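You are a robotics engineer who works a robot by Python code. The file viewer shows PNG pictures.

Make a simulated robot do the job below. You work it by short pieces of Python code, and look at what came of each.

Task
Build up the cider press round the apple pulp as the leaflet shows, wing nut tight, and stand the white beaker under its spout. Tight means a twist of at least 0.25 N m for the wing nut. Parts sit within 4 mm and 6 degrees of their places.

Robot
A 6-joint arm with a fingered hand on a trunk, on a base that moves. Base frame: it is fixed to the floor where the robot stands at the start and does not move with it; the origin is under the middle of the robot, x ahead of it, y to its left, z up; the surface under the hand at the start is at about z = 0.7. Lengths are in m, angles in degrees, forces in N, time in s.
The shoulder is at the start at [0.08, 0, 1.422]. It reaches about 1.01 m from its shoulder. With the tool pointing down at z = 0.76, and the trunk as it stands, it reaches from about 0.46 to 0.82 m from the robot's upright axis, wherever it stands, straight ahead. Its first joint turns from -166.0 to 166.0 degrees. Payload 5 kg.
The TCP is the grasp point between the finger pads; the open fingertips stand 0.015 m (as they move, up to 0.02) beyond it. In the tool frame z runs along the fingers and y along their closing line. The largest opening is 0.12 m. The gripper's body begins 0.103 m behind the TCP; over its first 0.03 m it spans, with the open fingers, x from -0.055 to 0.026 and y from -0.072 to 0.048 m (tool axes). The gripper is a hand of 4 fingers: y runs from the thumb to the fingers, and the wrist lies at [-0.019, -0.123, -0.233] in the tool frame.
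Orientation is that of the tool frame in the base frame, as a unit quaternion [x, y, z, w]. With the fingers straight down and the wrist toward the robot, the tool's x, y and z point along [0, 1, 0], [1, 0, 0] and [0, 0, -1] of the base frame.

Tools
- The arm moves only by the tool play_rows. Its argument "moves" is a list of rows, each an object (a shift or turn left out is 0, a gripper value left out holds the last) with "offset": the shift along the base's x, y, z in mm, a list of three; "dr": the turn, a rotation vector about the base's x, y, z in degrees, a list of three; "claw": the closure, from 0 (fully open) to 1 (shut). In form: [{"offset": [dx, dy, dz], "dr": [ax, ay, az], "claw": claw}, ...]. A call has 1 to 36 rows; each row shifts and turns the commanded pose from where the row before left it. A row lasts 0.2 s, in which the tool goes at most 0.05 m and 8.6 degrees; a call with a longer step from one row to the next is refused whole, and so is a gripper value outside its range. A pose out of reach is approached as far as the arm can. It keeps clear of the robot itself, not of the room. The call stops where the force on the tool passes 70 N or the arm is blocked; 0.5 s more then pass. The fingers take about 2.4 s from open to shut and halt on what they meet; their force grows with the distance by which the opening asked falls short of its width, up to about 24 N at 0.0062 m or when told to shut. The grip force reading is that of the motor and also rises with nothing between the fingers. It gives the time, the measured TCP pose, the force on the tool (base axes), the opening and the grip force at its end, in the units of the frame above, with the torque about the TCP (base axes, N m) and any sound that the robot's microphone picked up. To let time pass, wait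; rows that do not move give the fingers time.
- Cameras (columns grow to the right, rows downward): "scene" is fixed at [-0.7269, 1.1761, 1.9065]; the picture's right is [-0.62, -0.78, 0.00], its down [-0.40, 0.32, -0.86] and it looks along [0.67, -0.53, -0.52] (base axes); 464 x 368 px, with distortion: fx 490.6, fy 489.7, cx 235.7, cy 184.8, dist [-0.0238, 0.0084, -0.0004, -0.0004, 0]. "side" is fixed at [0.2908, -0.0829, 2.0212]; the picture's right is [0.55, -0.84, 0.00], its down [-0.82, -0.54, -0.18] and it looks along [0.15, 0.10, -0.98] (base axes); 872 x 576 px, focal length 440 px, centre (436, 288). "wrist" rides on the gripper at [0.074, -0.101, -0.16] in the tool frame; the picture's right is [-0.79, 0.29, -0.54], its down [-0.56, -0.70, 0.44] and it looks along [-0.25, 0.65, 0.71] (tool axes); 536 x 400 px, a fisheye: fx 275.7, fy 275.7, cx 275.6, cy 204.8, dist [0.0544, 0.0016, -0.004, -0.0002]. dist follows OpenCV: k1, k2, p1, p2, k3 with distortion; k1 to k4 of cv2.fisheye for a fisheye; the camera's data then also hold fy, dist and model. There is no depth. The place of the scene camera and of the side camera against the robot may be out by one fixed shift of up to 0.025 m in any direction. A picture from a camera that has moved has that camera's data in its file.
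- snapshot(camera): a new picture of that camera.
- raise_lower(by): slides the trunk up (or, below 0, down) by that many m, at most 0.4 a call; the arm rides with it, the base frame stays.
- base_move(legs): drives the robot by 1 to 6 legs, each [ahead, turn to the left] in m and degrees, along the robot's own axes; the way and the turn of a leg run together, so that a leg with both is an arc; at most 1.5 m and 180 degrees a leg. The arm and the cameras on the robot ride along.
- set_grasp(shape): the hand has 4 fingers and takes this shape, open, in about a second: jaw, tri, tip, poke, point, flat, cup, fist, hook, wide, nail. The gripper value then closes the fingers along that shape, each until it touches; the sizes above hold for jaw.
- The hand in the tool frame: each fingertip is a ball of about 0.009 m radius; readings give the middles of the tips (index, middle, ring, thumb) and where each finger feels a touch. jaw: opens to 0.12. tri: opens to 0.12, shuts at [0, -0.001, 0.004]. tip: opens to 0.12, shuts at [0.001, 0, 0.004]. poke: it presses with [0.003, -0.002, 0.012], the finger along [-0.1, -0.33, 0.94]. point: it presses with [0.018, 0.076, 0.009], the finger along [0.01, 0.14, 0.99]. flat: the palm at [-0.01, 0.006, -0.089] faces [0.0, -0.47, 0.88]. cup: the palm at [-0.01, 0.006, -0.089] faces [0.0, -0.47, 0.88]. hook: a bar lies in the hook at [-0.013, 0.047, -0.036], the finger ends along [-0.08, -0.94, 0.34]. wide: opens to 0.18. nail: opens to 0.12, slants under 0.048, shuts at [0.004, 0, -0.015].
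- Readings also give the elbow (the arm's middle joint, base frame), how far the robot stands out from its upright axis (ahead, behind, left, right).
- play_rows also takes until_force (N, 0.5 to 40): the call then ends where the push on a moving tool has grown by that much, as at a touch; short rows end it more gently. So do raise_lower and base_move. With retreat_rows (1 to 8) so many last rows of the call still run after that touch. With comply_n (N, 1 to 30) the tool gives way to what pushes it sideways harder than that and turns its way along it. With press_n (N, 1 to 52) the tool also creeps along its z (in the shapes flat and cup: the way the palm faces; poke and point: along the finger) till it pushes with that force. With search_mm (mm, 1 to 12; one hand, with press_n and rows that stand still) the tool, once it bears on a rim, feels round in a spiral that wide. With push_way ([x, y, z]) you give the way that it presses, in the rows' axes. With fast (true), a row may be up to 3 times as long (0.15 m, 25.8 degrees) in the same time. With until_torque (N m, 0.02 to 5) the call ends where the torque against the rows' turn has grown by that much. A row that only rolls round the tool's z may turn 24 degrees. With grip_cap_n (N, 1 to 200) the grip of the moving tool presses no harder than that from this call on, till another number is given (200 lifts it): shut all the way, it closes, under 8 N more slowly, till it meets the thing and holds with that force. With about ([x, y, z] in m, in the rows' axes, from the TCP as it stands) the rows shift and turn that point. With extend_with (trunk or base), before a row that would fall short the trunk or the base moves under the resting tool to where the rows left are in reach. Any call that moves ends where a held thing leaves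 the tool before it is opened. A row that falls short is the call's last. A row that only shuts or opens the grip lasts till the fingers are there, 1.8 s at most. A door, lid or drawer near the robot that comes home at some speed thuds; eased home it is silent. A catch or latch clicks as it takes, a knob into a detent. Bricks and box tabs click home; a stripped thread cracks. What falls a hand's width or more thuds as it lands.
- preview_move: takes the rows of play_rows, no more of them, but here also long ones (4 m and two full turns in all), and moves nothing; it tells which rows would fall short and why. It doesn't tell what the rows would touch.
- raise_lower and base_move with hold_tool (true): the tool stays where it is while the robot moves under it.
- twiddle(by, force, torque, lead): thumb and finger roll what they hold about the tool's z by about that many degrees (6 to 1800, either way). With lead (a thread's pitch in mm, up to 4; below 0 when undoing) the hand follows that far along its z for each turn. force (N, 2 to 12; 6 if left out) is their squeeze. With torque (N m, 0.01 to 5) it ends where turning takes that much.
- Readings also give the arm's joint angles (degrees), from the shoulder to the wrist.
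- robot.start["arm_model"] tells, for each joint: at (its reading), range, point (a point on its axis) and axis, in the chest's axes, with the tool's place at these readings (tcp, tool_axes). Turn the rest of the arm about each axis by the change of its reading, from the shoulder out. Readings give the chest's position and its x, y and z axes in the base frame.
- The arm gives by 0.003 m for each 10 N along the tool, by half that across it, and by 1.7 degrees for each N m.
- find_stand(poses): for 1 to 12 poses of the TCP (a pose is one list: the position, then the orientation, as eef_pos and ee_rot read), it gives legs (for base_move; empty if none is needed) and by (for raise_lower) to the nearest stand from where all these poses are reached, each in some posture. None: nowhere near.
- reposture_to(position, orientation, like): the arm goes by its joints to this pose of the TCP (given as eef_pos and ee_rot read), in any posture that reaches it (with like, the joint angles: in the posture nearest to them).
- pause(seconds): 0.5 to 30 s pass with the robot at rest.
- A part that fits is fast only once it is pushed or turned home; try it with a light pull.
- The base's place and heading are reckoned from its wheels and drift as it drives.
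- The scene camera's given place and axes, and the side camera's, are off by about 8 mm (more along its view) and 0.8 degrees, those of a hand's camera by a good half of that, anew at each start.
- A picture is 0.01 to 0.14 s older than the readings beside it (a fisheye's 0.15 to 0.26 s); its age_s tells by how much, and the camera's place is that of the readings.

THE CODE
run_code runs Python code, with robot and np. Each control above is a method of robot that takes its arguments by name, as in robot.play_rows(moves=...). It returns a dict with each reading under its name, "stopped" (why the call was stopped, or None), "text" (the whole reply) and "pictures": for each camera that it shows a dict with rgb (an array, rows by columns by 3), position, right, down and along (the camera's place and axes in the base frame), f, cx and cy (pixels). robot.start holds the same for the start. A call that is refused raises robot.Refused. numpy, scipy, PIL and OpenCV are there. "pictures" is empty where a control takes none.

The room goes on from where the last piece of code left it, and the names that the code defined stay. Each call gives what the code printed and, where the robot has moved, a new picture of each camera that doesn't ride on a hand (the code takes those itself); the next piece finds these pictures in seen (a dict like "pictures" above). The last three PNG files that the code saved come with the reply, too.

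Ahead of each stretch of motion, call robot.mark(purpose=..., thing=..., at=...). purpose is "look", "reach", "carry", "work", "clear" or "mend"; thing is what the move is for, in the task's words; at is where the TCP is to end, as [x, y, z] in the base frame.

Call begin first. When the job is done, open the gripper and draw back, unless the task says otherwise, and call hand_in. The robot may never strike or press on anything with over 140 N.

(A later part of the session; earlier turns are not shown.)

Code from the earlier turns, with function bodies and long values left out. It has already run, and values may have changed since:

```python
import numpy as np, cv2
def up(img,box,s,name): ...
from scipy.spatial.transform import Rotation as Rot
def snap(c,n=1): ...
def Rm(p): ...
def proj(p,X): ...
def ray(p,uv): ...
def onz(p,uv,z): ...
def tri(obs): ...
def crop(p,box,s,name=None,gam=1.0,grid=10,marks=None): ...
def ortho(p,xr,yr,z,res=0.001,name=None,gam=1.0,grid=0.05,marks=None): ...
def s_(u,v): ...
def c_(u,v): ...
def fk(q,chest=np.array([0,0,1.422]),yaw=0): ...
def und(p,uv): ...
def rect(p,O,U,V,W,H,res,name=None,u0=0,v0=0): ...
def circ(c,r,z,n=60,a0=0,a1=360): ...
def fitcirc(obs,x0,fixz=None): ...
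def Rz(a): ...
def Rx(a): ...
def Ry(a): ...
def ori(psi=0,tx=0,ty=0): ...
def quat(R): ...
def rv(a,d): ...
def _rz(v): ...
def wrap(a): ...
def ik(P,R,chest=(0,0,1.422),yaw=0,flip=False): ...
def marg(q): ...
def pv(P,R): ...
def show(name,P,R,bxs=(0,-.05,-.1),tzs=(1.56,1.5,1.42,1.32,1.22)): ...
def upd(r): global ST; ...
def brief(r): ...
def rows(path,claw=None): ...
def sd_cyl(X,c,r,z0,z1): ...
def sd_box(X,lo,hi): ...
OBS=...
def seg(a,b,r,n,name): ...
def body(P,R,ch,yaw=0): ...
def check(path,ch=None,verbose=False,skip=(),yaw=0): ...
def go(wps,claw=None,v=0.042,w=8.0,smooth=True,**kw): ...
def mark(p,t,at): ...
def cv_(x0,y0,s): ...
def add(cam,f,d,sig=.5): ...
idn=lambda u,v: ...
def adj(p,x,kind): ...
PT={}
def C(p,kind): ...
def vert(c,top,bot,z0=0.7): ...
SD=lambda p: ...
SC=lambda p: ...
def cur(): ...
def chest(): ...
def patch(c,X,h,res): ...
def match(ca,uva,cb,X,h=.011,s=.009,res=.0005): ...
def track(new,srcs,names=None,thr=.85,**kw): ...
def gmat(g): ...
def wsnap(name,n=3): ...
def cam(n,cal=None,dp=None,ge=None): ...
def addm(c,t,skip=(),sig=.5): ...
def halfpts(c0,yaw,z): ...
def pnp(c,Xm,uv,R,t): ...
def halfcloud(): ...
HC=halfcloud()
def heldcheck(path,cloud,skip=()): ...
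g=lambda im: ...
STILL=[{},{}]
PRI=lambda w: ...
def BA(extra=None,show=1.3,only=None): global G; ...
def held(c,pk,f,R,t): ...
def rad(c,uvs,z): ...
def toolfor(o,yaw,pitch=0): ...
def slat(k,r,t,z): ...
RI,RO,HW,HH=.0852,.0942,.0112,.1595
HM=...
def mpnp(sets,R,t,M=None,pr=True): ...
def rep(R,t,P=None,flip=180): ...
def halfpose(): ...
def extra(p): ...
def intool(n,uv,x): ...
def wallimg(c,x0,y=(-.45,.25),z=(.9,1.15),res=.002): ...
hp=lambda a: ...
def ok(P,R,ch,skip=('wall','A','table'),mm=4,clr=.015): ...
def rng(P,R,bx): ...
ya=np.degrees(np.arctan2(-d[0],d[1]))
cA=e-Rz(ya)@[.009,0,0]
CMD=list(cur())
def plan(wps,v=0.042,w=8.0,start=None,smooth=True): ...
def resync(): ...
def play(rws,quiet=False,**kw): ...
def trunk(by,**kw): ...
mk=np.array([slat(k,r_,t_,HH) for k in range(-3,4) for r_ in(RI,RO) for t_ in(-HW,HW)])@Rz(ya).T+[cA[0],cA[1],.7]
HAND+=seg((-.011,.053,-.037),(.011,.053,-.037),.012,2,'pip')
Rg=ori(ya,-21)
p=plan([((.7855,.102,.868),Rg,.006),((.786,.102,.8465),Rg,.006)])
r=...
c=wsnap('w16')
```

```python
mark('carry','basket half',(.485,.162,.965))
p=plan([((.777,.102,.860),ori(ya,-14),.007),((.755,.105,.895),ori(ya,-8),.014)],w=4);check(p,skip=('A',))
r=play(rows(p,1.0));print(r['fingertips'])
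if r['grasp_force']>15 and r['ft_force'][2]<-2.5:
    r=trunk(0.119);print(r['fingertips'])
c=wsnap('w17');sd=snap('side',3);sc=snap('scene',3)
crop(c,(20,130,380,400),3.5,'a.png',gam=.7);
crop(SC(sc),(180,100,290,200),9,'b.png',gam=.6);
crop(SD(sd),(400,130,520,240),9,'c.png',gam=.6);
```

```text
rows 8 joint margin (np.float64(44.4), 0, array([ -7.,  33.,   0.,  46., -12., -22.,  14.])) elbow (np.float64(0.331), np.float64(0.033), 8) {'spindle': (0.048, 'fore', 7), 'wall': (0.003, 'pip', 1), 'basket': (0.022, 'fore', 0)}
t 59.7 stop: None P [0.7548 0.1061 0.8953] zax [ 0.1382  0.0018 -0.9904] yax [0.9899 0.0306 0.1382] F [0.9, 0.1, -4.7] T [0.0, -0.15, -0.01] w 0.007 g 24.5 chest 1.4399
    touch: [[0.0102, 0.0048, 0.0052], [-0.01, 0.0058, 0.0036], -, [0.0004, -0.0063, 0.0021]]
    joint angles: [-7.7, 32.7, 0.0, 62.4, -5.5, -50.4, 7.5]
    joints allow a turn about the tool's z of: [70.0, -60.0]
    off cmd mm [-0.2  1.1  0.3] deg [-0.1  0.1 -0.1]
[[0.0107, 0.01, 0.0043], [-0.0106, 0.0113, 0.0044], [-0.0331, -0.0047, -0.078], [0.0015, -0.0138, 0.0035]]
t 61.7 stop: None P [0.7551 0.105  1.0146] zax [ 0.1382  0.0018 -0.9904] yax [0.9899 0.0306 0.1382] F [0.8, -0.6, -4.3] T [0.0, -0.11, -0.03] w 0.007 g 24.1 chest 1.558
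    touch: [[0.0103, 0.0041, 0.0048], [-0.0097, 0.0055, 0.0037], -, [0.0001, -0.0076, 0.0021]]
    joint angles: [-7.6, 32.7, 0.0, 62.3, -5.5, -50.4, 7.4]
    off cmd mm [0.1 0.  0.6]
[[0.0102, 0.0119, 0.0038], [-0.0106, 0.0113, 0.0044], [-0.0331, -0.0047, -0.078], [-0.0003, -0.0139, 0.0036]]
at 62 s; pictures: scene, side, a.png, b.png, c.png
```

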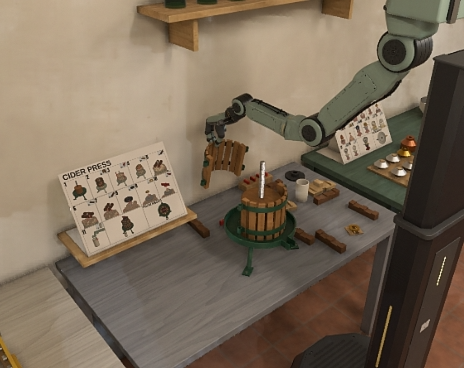

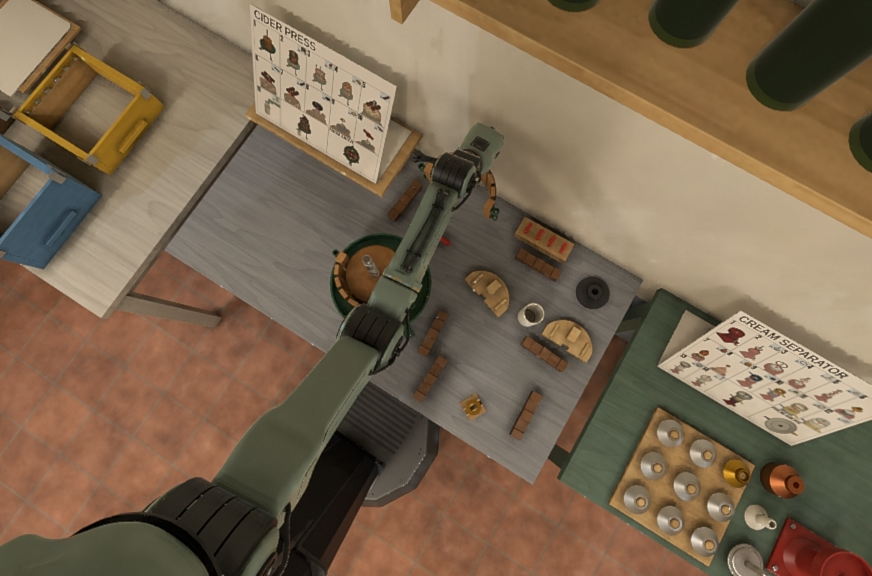

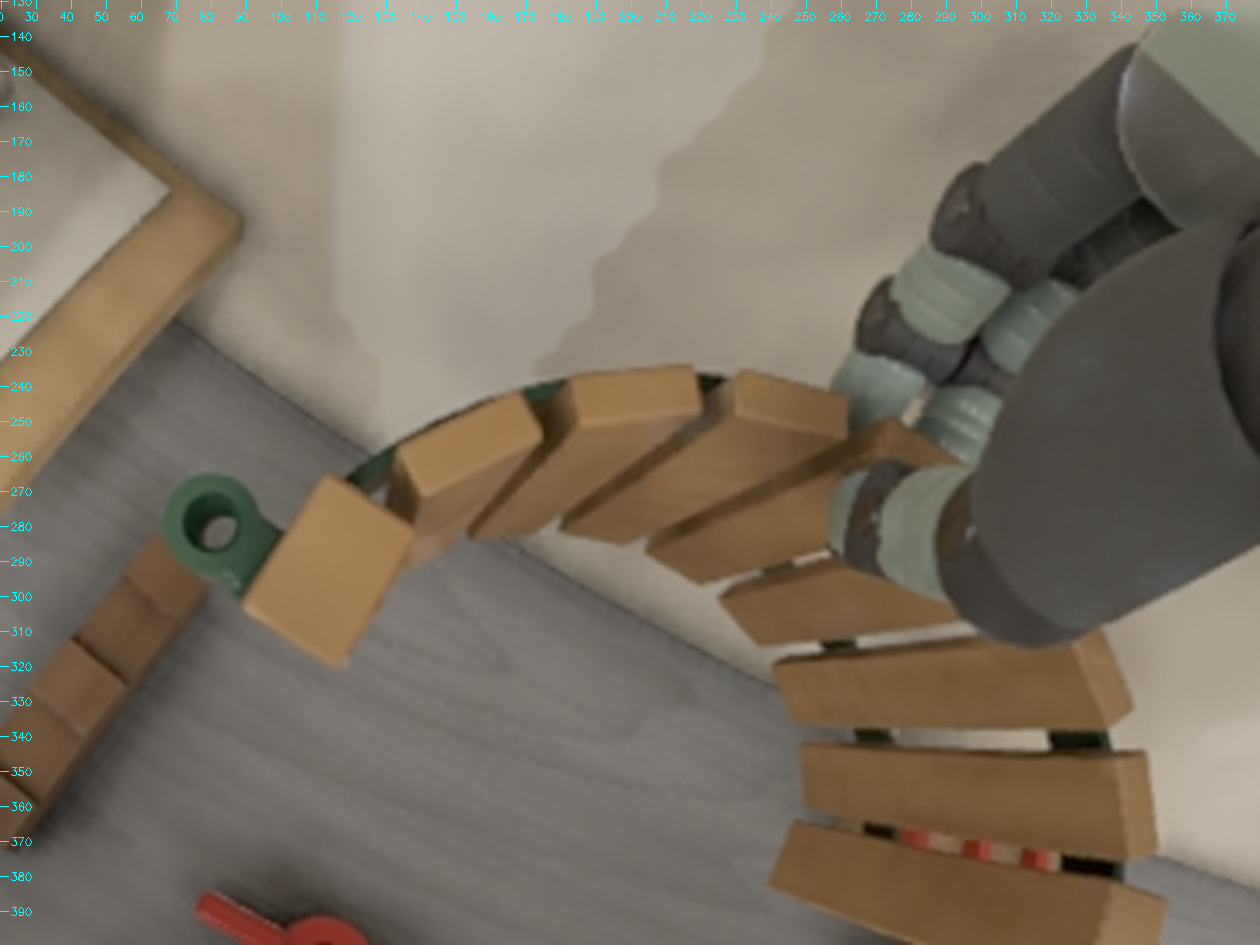

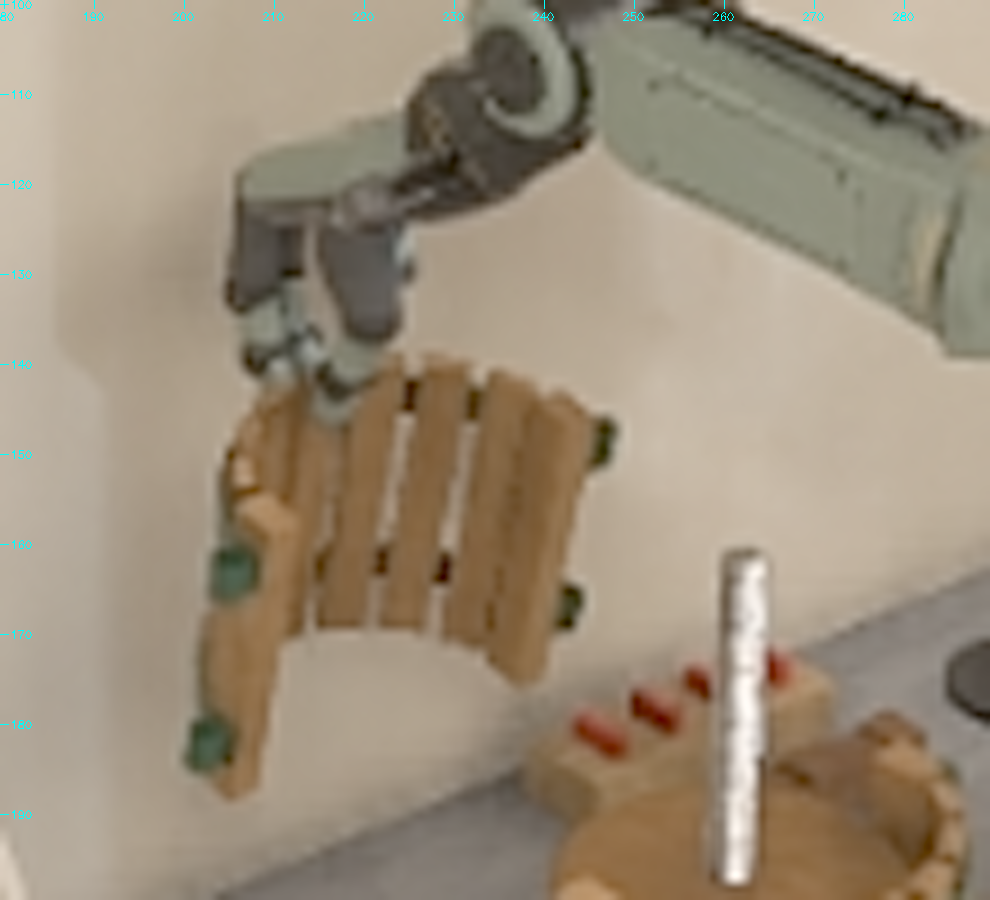

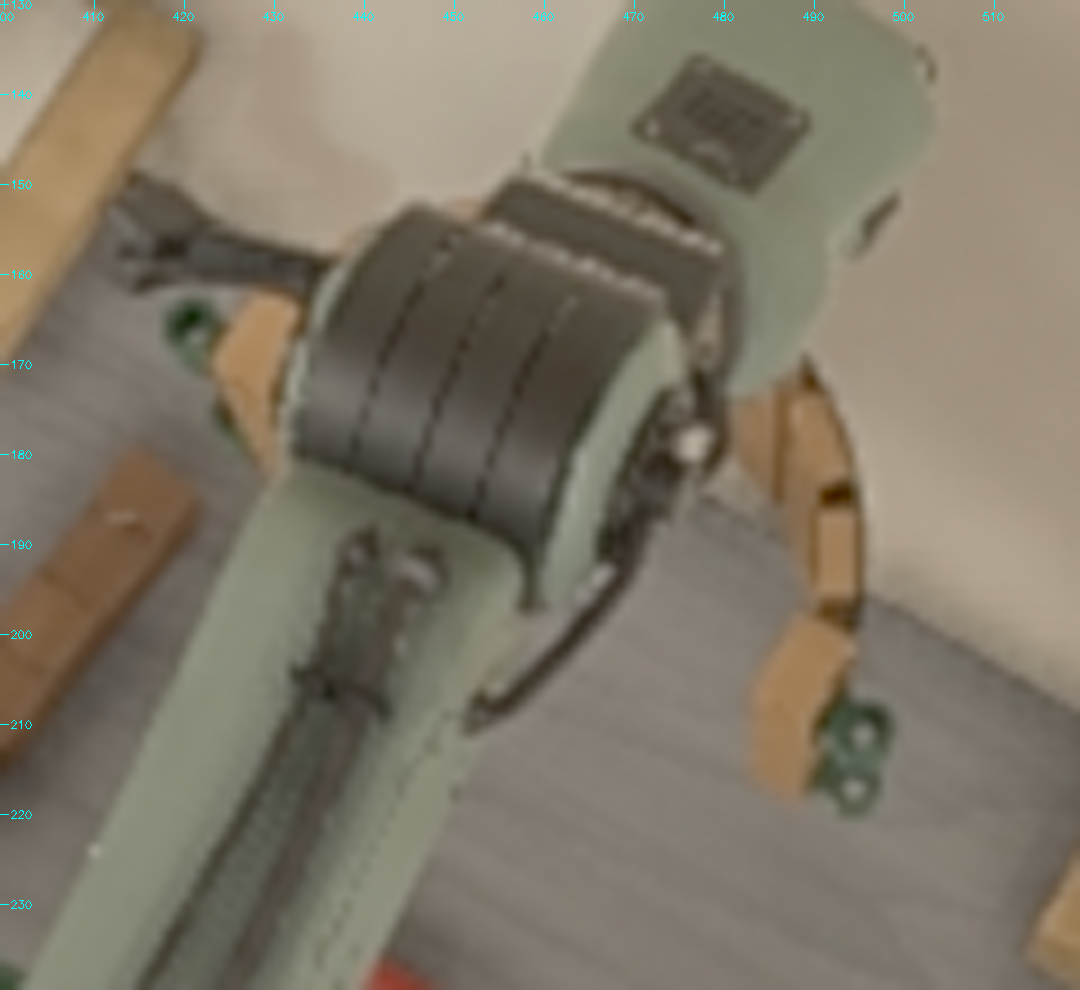

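```python
for k in range(-3,4):
    for nm,r_ in(('i',RI),('o',RO)):
        for s,t_ in(('L',HW),('R',-HW)):
            HM['T%d%s%s'%(k,nm,s)]=slat(k,r_,t_,HH);HM['B%d%s%s'%(k,nm,s)]=slat(k,r_,t_,0)
HM.update(fo2=np.array([.0255,.0947,HH]),fi2=np.array([.0255,.0781,HH]),fi=np.array([.0255,-.0781,HH]),fib=np.array([.0255,-.0781,0]))
fa=cv_(20,130,3.5)
pkA={'ue2':(207,520),'ef2':(243,609),'er2':(341,669),'fo2':(328,475),'fi2':(415,534),'T3iL':(425,488),'T3iR':(543,433),'T3oR':(519,392),'T3oL':(394,445),'T2oL':(568,381),'T2oR':(691,365),'T2iR':(701,411),'T2iL':(580,425),'T1oL':(739,370),'T1oR':(847,395),'T1iR':(848,436),'T1iL':(736,413),'B1iL':(561,530),'B0iL':(646,550),'B0iR':(705,584),'B-1iL':(719,597),'B-1iR':(758,645),'B-2iL':(773,664),'B-2iR':(795,723),'B-3iL':(803,744),'B-3iR':(806,807),'fib':(796,822),'erb':(768,883),'fi':(1113,882),'T-3iL':(1117,753),'T-3iR':(1126,859)}
sets=[(c,pkA,fa,1),(SD(sd),dict(ue2=(190,320),ue=(862,731),le=(853,790)),cv_(400,130,9),.5),(SC(sc),dict(ue2=(234,556),le2=(208,725),ue=(602,426),le=(569,594)),cv_(180,100,9),.7)]
Rh,th=mpnp(sets,Ry(-12),np.array([.70,.10,.85]));rep(Rh,th,c['P'],0)
R_,t_=mpnp(sets[:1],Rh,th,pr=False);rep(R_,t_,c['P'],0)
R_,t_=mpnp(sets[1:],Rh,th,pr=False);rep(R_,t_,c['P'],0)
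Rrel=c['R'].T@Rh; trel=c['R'].T@(th-c['P']); cl=HC@Rrel.T+trel
def toolfor(o,yaw,pitch=0,flip=0): 
    Rt=Rz(yaw)@Ry(pitch)@Rz(flip)@Rrel.T; return np.array(o)-Rt@trel,Rt
print(toolfor((.395,.16,.817),1.5))
```

```text
res [ 1.7  2.1  0.4 -1.5 -1.5 -1.8 -0.2  0.5 -0.4 -0.  -0.3  2.4 -1.   0.8 -1.4 -0.5  1.2  0.8  1.4 -2.1 -0.6 -0.8 -0.7 -0.7  0.4 -0.6  1.4 -1.  -0.  -0.7 -1.2
 -0.2  0.8 -0.6 -0.1  0.1  0.1  0.4 -1.1 -0.1 -0.1  0.3  0.5  0.1 -0.5  0.1  0.1 -0.3 -0.7 -0.1 -0.3 -0.2 -0.5 -0.4 -0.1  0.2  0.4  0.6  0.1  1.9  0.5  0.1
  1.2  2.2  0.6  1.1  0.8 -0.5 -0.1  0.3 -0.   0.5  0.7  0.   0.3 -0.5]
origin [0.701  0.103  0.8458] ypr [  0.8246 -13.0161   0.3535] [0.0907 0.0022 0.1523]
origin [0.7011 0.1028 0.8456] ypr [  0.8594 -13.0262   0.3069] [0.0907 0.0022 0.1524]
origin [0.6987 0.1046 0.847 ] ypr [  0.7094 -11.938    0.487 ] [0.0898 0.001  0.1523]
(array([0.4856, 0.1645, 0.9693]), array([[-0.0426,  0.9952, -0.0881],
       [ 0.9991,  0.042 , -0.0084],
       [-0.0047, -0.0884, -0.9961]]))
at 62 s; pictures: none, as the robot has not moved
```

```python
OBS.pop('A',None);PC=PT['sp'][:2].copy()
OBS['basket']=lambda X:np.maximum(sd_cyl(X,PC,.097,.8,.978),X[:,0]-PC[0])
a0=toolfor((.60,.145,.868),1.5,-4);a=toolfor((.44,.1610,.862),1.5,2.5);b=toolfor((.421,.1603,.856),1.5,2.8);b2=toolfor((.419,.1603,.833),1.5,2.8)
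p=plan([a0,a+(.03,),b+(.012,),b2+(.008,)],v=.036,w=4);check(p);heldcheck(p[:-4],cl)
check([toolfor((.395,.16,.817),1.5,2.8)])
p=plan([a0,toolfor((.45,.1610,.862),1.5,2.5)+(.03,)],v=.036,w=4)
r=play(rows(p,1.0)+STILL)
c=wsnap('w18');sd=snap('side',3);sc=snap('scene',3)
Rh,th=halfpose();mk=np.array(list(HM.values()))@Rh.T+th
crop(c,(20,130,380,400),3.5,'a.png',gam=.7,marks=mk);
crop(SC(sc),(205,140,305,250),9,'b.png',gam=.6,marks=mk);
crop(SD(sd),(320,205,450,335),8,'c.png',gam=.6,marks=mk);
```

```text
rows 14 joint margin (np.float64(32.1), 10, array([-18.,  10.,   0., 101.,  -8., -83.,  15.])) elbow (np.float64(0.177), np.float64(0.032), 14) {'wall': (0.023, 'pip', 0)}
held {'pulp': (0.01, 10), 'tray': (0.008, 10), 'wall': (0.043, 0), 'basket': (0.028, 10)}
rows 0 joint margin (np.float64(37.0), 0, array([-19.,   6.,   0., 100.,  -9., -78.,  17.])) elbow (np.float64(0.153), np.float64(0.026), 0) {'spindle': (0.025, 'flange', 0)}
t 64.0 stop: None P [0.5456 0.1656 1.0123] zax [-0.131  -0.0097 -0.9913] yax [ 0.9903  0.0442 -0.1313] F [0.2, 0.5, -4.3] T [-0.03, -0.18, -0.02] w 0.0071 g 24.1 chest 1.558
    mean force: [0.21, 0.27, -4.94]
    touch: [[0.0099, 0.0048, 0.0045], [-0.0088, 0.0072, 0.0057], -, [-0.0005, -0.0071, 0.0016]]
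    joint angles: [-17.5, 13.6, 0.0, 97.7, -7.5, -82.8, 13.9]
    joints allow a turn about the tool's z of: [80.0, -130.0]
    off cmd mm [-1.6 -0.1  2.1] deg [ 0.  -0.   0.1]
at 64 s; pictures: scene, side, a.png, b.png, c.png
```

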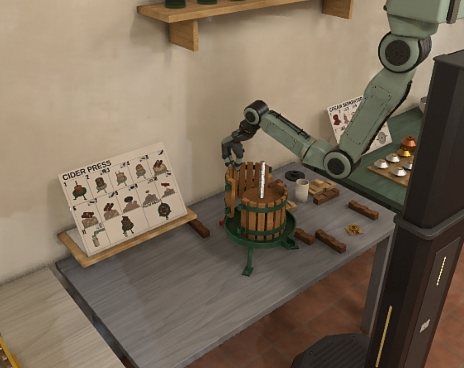

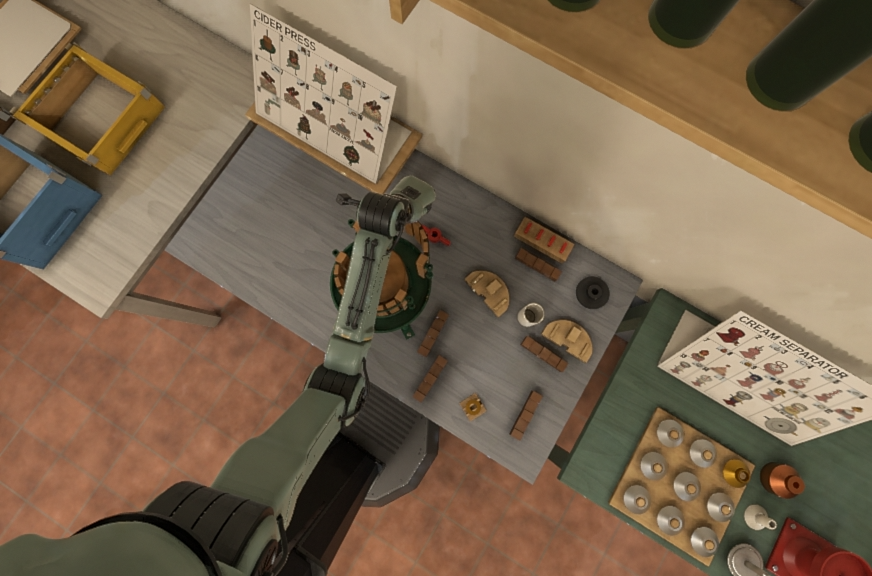

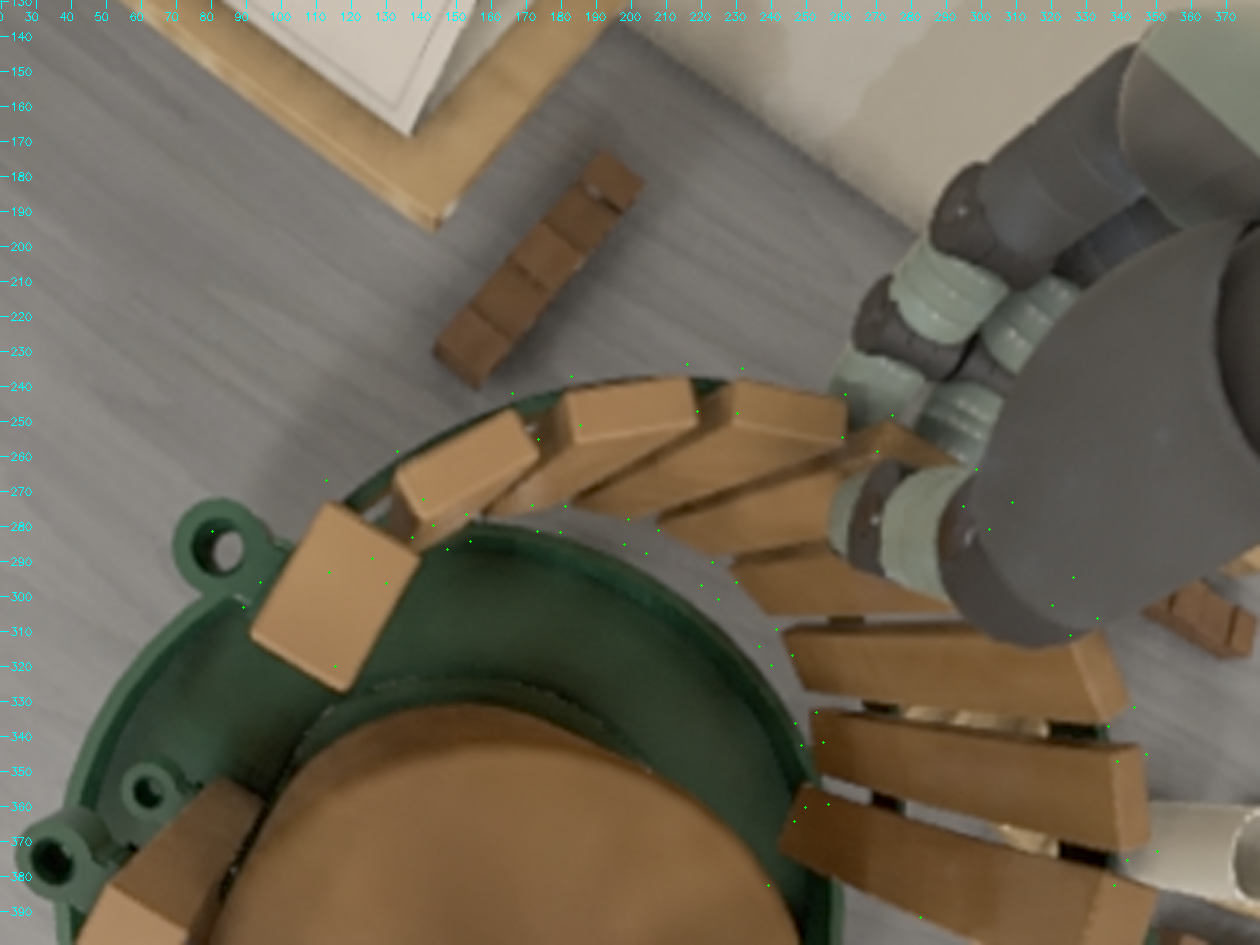

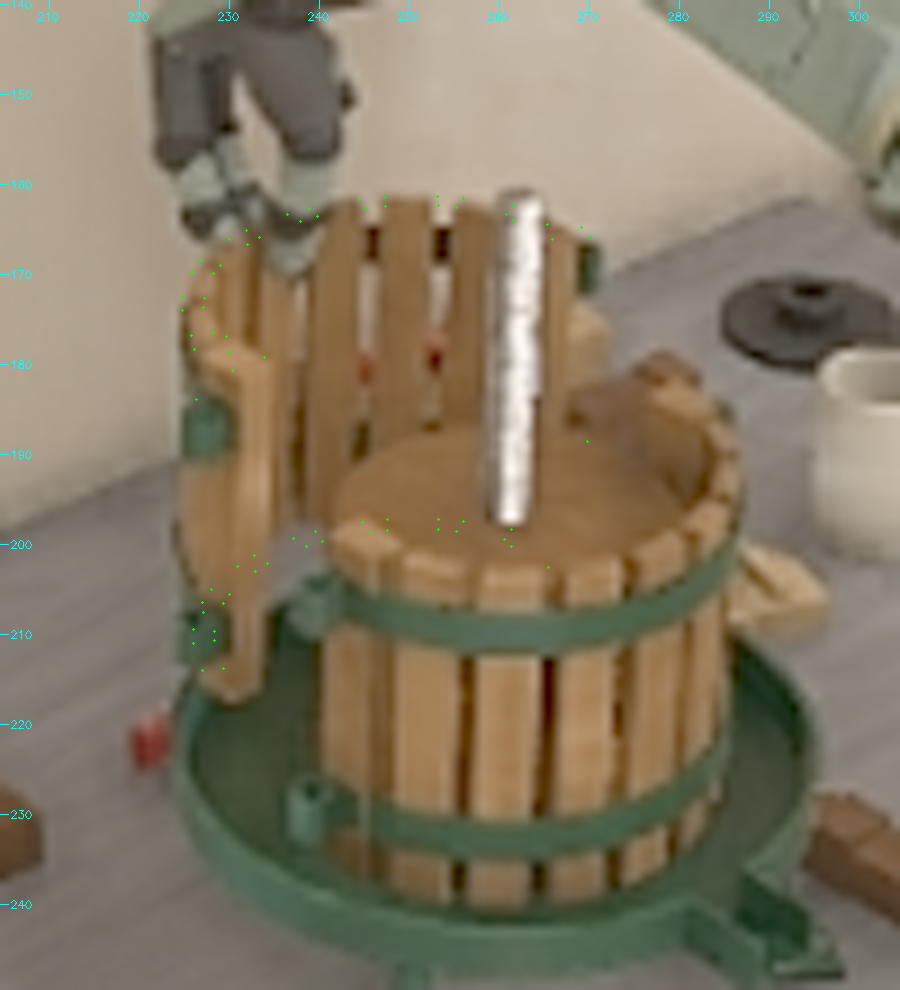

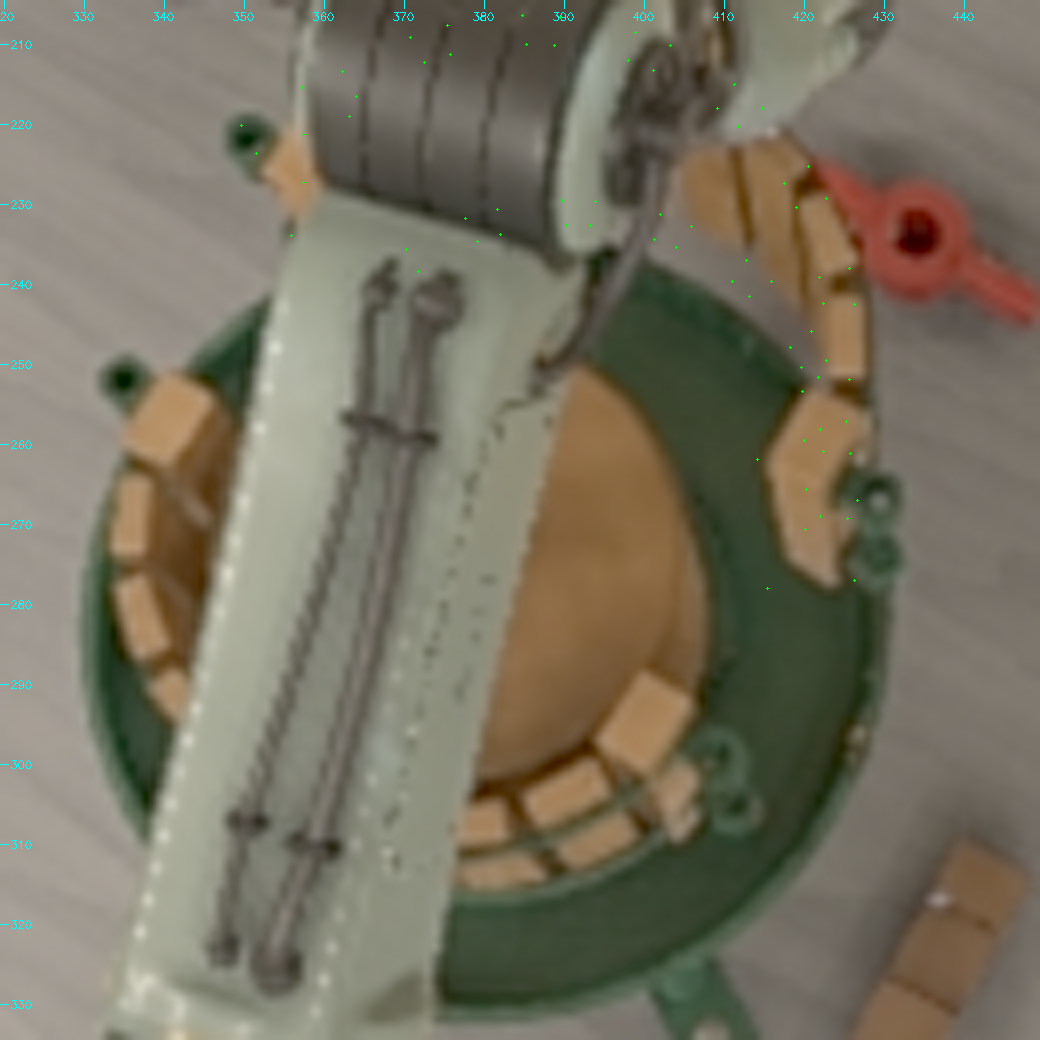

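```python
pkA={'ue2':(216,547),'ef2':(248,636),'er2':(346,694),'fo2':(328,502),'fi2':(421,560),'T3iL':(426,512),'T3iR':(539,454),'T3oR':(514,408),'T3oL':(391,466),'T2oL':(562,394),'T2oR':(690,377),'T2iR':(698,426),'T2iL':(574,444),'T1oL':(736,380),'T1oR':(847,398),'T1iR':(846,442),'T1iL':(732,423),'B1iL':(574,502),'B0iL':(656,521),'B0iR':(712,555),'B-1iL':(729,567),'B-1iR':(767,614),'B-2iL':(781,633),'B-2iR':(805,688),'B-3iL':(811,711),'B-3iR':(815,771),'fib':(806,785),'erb':(777,843),'fi':(1107,872),'T-3iL':(1113,746),'T-3iR':(1120,850)}
add('w18',fa,dict(BUL=(52,858),BLL=(149,790),lBR=(412,137)),.6)
sets=[(c,pkA,fa,1),(SD(sd),dict(ue2=(247,138),ue=(876,497),le=(874,561)),cv_(320,205,8),.5),(SC(sc),dict(ue2=(207,411),le2=(202,622),ue=(587,251)),cv_(205,140,9),.7)]
Rh,th=mpnp(sets,Rh,th,pr=False);rep(Rh,th,c['P'],0)
R_,t_=mpnp(sets[:1],Rh,th,pr=False);rep(R_,t_,c['P'],0)
R_,t_=mpnp(sets[1:],Rh,th,pr=False);rep(R_,t_,c['P'],0)
print(onz(c,fa(52,858),.9653),PT['BUL'],onz(c,fa(149,790),.8656))
Rrel=c['R'].T@Rh; trel=c['R'].T@(th-c['P']); cl=HC@Rrel.T+trel
```

```text
origin [0.4599 0.1603 0.8575] ypr [ 3.3416 -1.6329  0.6745] [0.0903 0.0021 0.1523]
origin [0.46   0.1603 0.8576] ypr [ 3.3279 -1.6736  0.6785] [0.0903 0.0021 0.1521]
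origin [0.4571 0.1611 0.8564] ypr [ 3.6145 -0.1654  1.1691] [0.0891 0.0021 0.1557]
[[0.3836 0.2689 0.9653]] [0.3831 0.268  0.9654] [[0.3838 0.2689 0.8656]]
at 64 s; pictures: none, as the robot has not moved
```

```python
P,R=cur();print(CMD[0]-P)
b=toolfor((.425,.1604,.855),1.5,.6);b2=toolfor((.4235,.1604,.835),1.5,.6);b3=toolfor((.4235,.1604,.8205),1.5,.6)
p=plan([b+(.012,),b2+(.008,),b3+(.004,)],w=3);check(p)
r=play(rows(p,1.0),until_force=3);rep(*halfpose(),None,0)
if not r['stopped']:
    r=play(rows(plan([toolfor((.403,.1599,.8200),1.5,.6)+(.004,)],w=1),1.0)+STILL,until_force=4);rep(*halfpose(),None,0)
c=wsnap('w19');sd=snap('side',3);sc=snap('scene',3)
Rh,th=halfpose();mk=np.array(list(HM.values()))@Rh.T+th
crop(c,(20,130,380,400),3.5,'a.png',gam=.7,marks=mk);
crop(SC(sc),(205,140,305,250),9,'b.png',gam=.6,marks=mk);
crop(SD(sd),(320,205,450,335),8,'c.png',gam=.6,marks=mk);
```

```text
[ 0.0016  0.0001 -0.0021]
rows 11 joint margin (np.float64(29.8), 4, array([-19.,  11.,   0., 100.,  -9., -85.,  16.])) elbow (np.float64(0.183), np.float64(0.035), 11) {'spindle': (0.049, 'flange', 11)}
t 67.2 stop: None P [0.5156 0.1652 0.9723] zax [-0.1676 -0.0163 -0.9857] yax [ 0.9857  0.0124 -0.1678] F [0.5, 0.8, -4.1] T [0.01, -0.22, 0.0] w 0.0069 g 24.4 chest 1.558
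    touch: [[0.0104, 0.0044, 0.0056], [-0.0091, 0.0056, 0.0062], -, [0.0002, -0.0074, 0.0012]]
    joint angles: [-18.9, 10.1, 0.0, 96.5, -8.9, -80.8, 17.1]
    joints allow a turn about the tool's z of: [90.0, -130.0]
    off cmd mm [0.4 0.3 0.5] deg [ 0.  -0.1  0.2]
origin [0.4241 0.1605 0.8208] ypr [1.6895 0.5103 0.0328] 
t 69.5 stop: None P [0.4946 0.1645 0.9712] zax [-0.1704 -0.0163 -0.9852] yax [ 0.9853  0.0123 -0.1706] F [0.6, 0.0, -4.8] T [-0.03, -0.21, -0.02] w 0.007 g 23.9 chest 1.558
    mean force: [0.12, 0.27, -4.79]
    touch: [[0.0105, 0.0053, 0.0053], [-0.0084, 0.0061, 0.0056], -, [0.0003, -0.0072, 0.0018]]
    joint angles: [-19.7, 7.3, 0.0, 99.8, -9.2, -81.4, 17.8]
    joints allow a turn about the tool's z of: [80.0, -150.0]
    off cmd mm [-0.1  0.1 -0.1] deg [0.  0.1 0.2]
origin [0.4027 0.1598 0.82  ] ypr [1.6883 0.6717 0.0369]
at 70 s; pictures: scene, side, a.png, b.png, c.png
```

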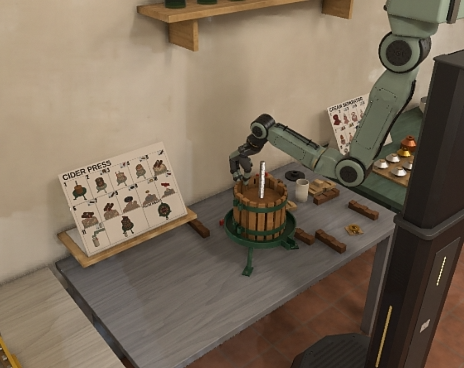

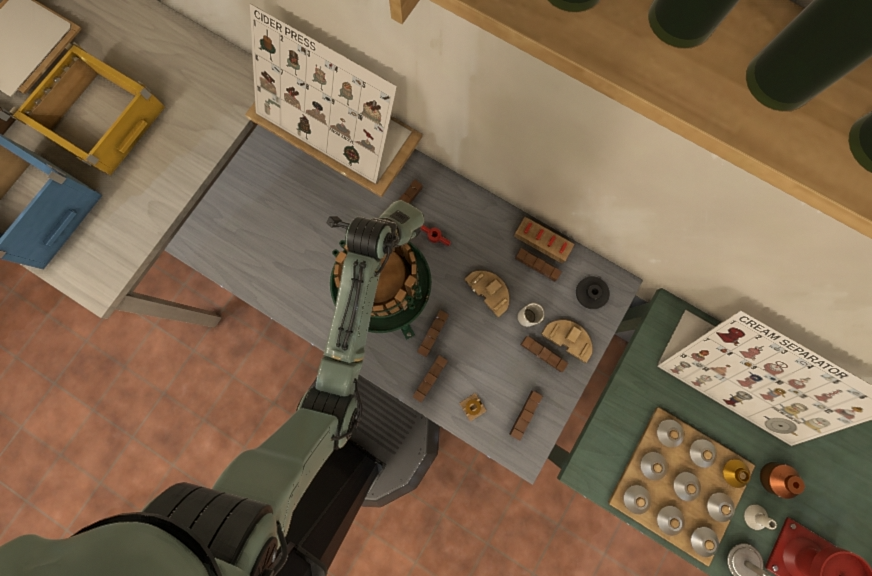

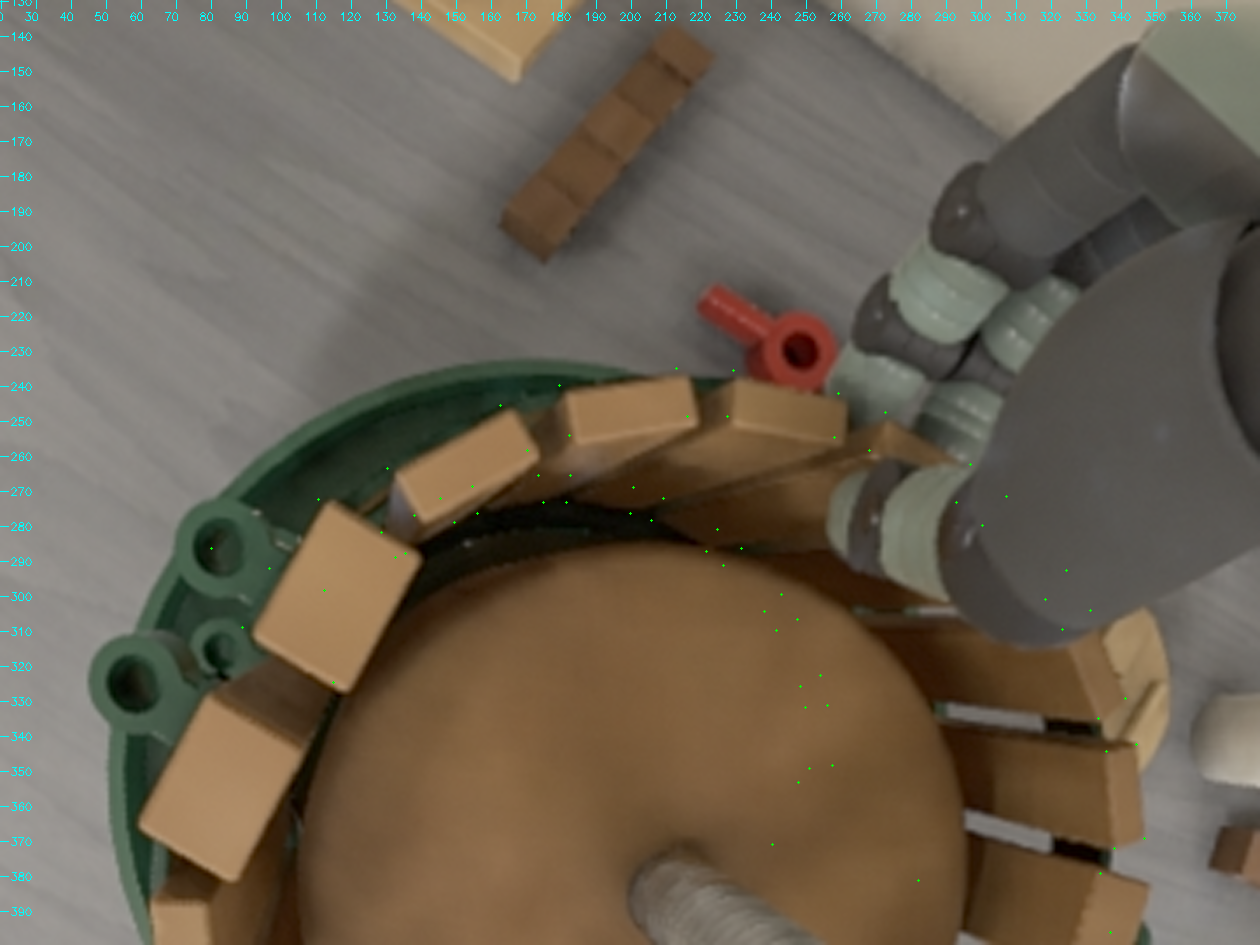

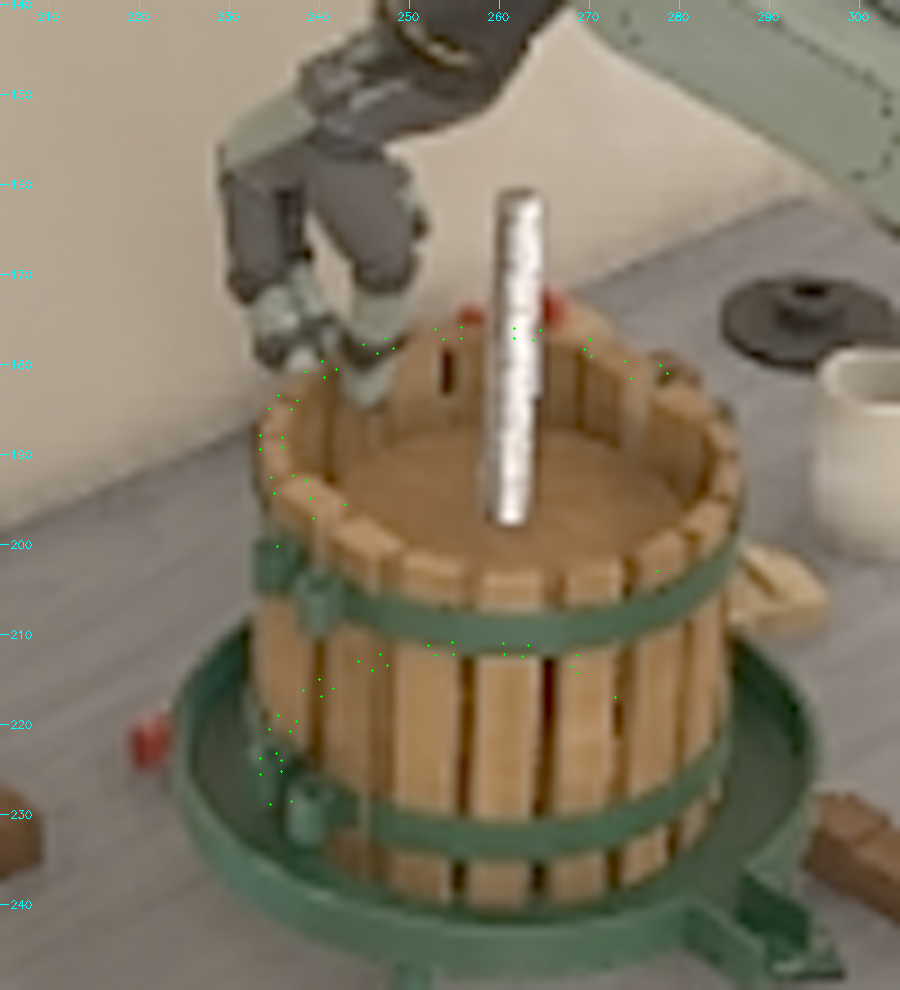

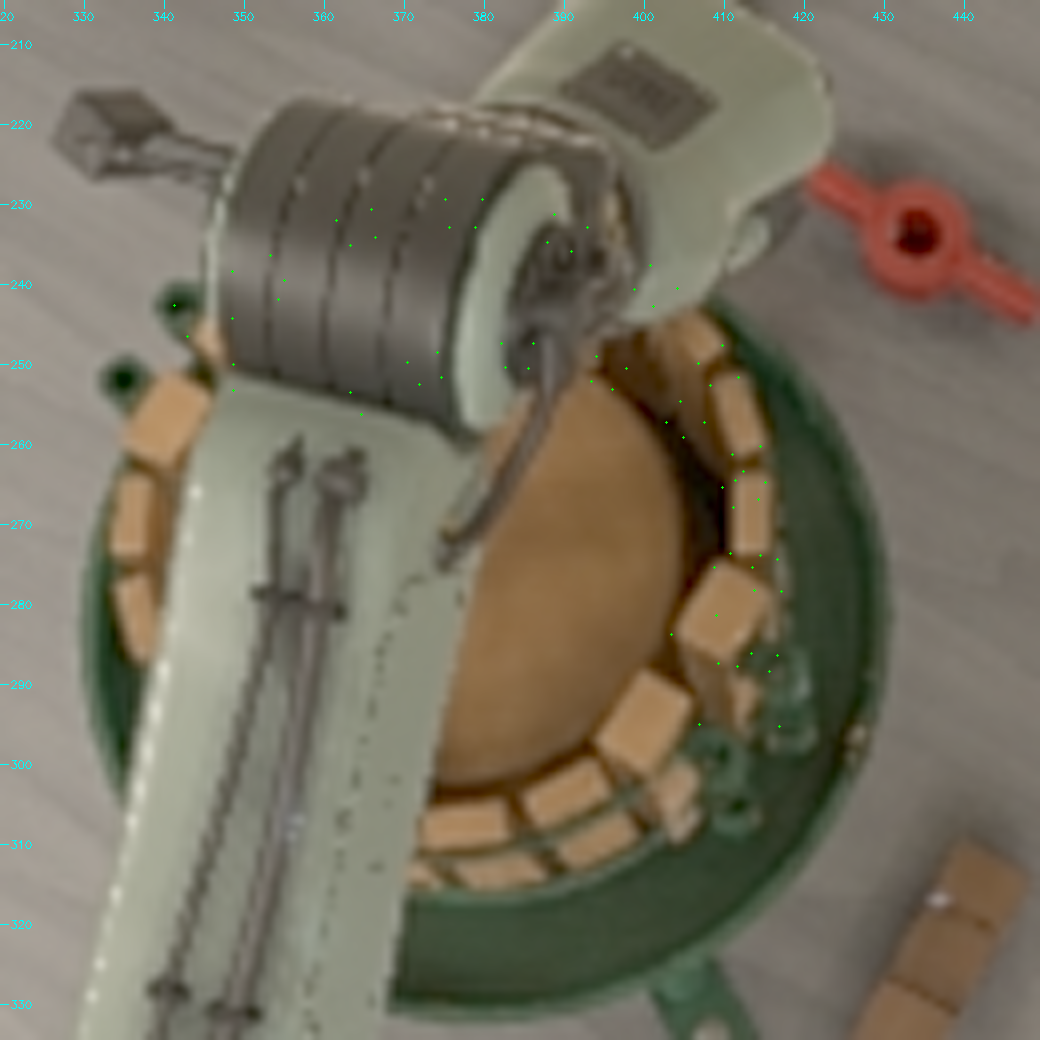

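```python
print('eyes',onz(c,fa(216,547),.968),onz(c,fa(133,681),.9654),onz(c,fa(220,651),.8656))
print('A seam',onz(c,[fa(251,636),fa(346,695)],.9795),'B seam',onz(c,[fa(213,694),fa(304,751)],.977), 'B far',onz(c,[fa(137,825),fa(233,884)],.977))
print('eye outer',onz(c,[fa(88,681),fa(178,681),fa(133,633),fa(133,731)],.9654))
print('eye hole',onz(c,[fa(107,681),fa(159,681),fa(133,655),fa(133,709)],.9654))
g=cv_(320,205,8);S=SD(sd)
print('side: left',onz(S,g(177,304),.968),onz(S,g(124,378),.9654),'right slats',onz(S,g(723,608),.9795),onz(S,g(645,721),.977))
print(onz(S,g(783,668),.968),onz(S,g(717,754),.9654),onz(S,g(793,728),.869),onz(S,g(737,807),.8656))
```

```text
eyes [[0.411  0.2667 0.968 ]] [[0.3833 0.2672 0.9654]] [[0.383  0.2673 0.8656]]
A seam [[0.4029 0.2527 0.9795]
 [0.403  0.2351 0.9795]] B seam [[0.3913 0.2534 0.977 ]
 [0.3913 0.2365 0.977 ]] B far [[0.3659 0.2538 0.977 ]
 [0.3658 0.2363 0.977 ]]
eye outer [[0.3787 0.2739 0.9654]
 [0.3878 0.2607 0.9654]
 [0.3902 0.2714 0.9654]
 [0.376  0.263  0.9654]]
eye hole [[0.3806 0.2711 0.9654]
 [0.3859 0.2634 0.9654]
 [0.387  0.2695 0.9654]
 [0.3792 0.2649 0.9654]]
side: left [[0.4111 0.267  0.968 ]] [[0.3835 0.2677 0.9654]] right slats [[0.4235 0.0734 0.9795]] [[0.3828 0.0739 0.977 ]]
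[[0.4198 0.0499 0.968 ]] [[0.3875 0.0521 0.9654]] [[0.4176 0.0488 0.869 ]] [[0.3861 0.0499 0.8656]]
at 70 s; pictures: none, as the robot has not moved
```

```python
Rh,th=CMD[1]@Rrel,CMD[0]+CMD[1]@trel; y_,p_,r_=Rot.from_matrix(Rh).as_euler('ZYX',degrees=True)
a=toolfor(th+[-.0102,.0006,-.0005],y_-1.1,p_);b=toolfor(th+[-.0102,.0006,-.0045],y_-1.1,p_)
r=play(rows(plan([a+(.003,)],w=1),1.0)+rows(plan([b+(.0015,)],start=a,smooth=False),1.0)+STILL)
c=wsnap('w20');sd=snap('side',3);sc=snap('scene',3)
crop(c,(40,230,200,400),6,'a.png',gam=.7);
crop(SD(sd),(320,205,450,335),8,'c.png',gam=.6);
```

```text
t 71.8 stop: None P [0.4852 0.1633 0.9698] zax [-0.1705 -0.0148 -0.9852] yax [ 0.9853 -0.0046 -0.1705] F [0.5, -0.4, -0.3] T [0.0, -0.21, 0.03] w 0.007 g 24.2 chest 1.5587
    mean force: [-0.69, 0.17, -0.78]
    touch: [[0.0102, 0.005, 0.0046], [-0.0084, 0.0062, 0.0062], -, [-0.0001, -0.0064, 0.0025]]
    joint angles: [-20.3, 6.0, 0.0, 101.1, -9.9, -81.7, 19.3]
    joints allow a turn about the tool's z of: [80.0, -160.0]
    off cmd mm [0.6 0.  3. ] deg [-0.   0.1  0.3]
at 72 s; pictures: scene, side, a.png, c.png
```

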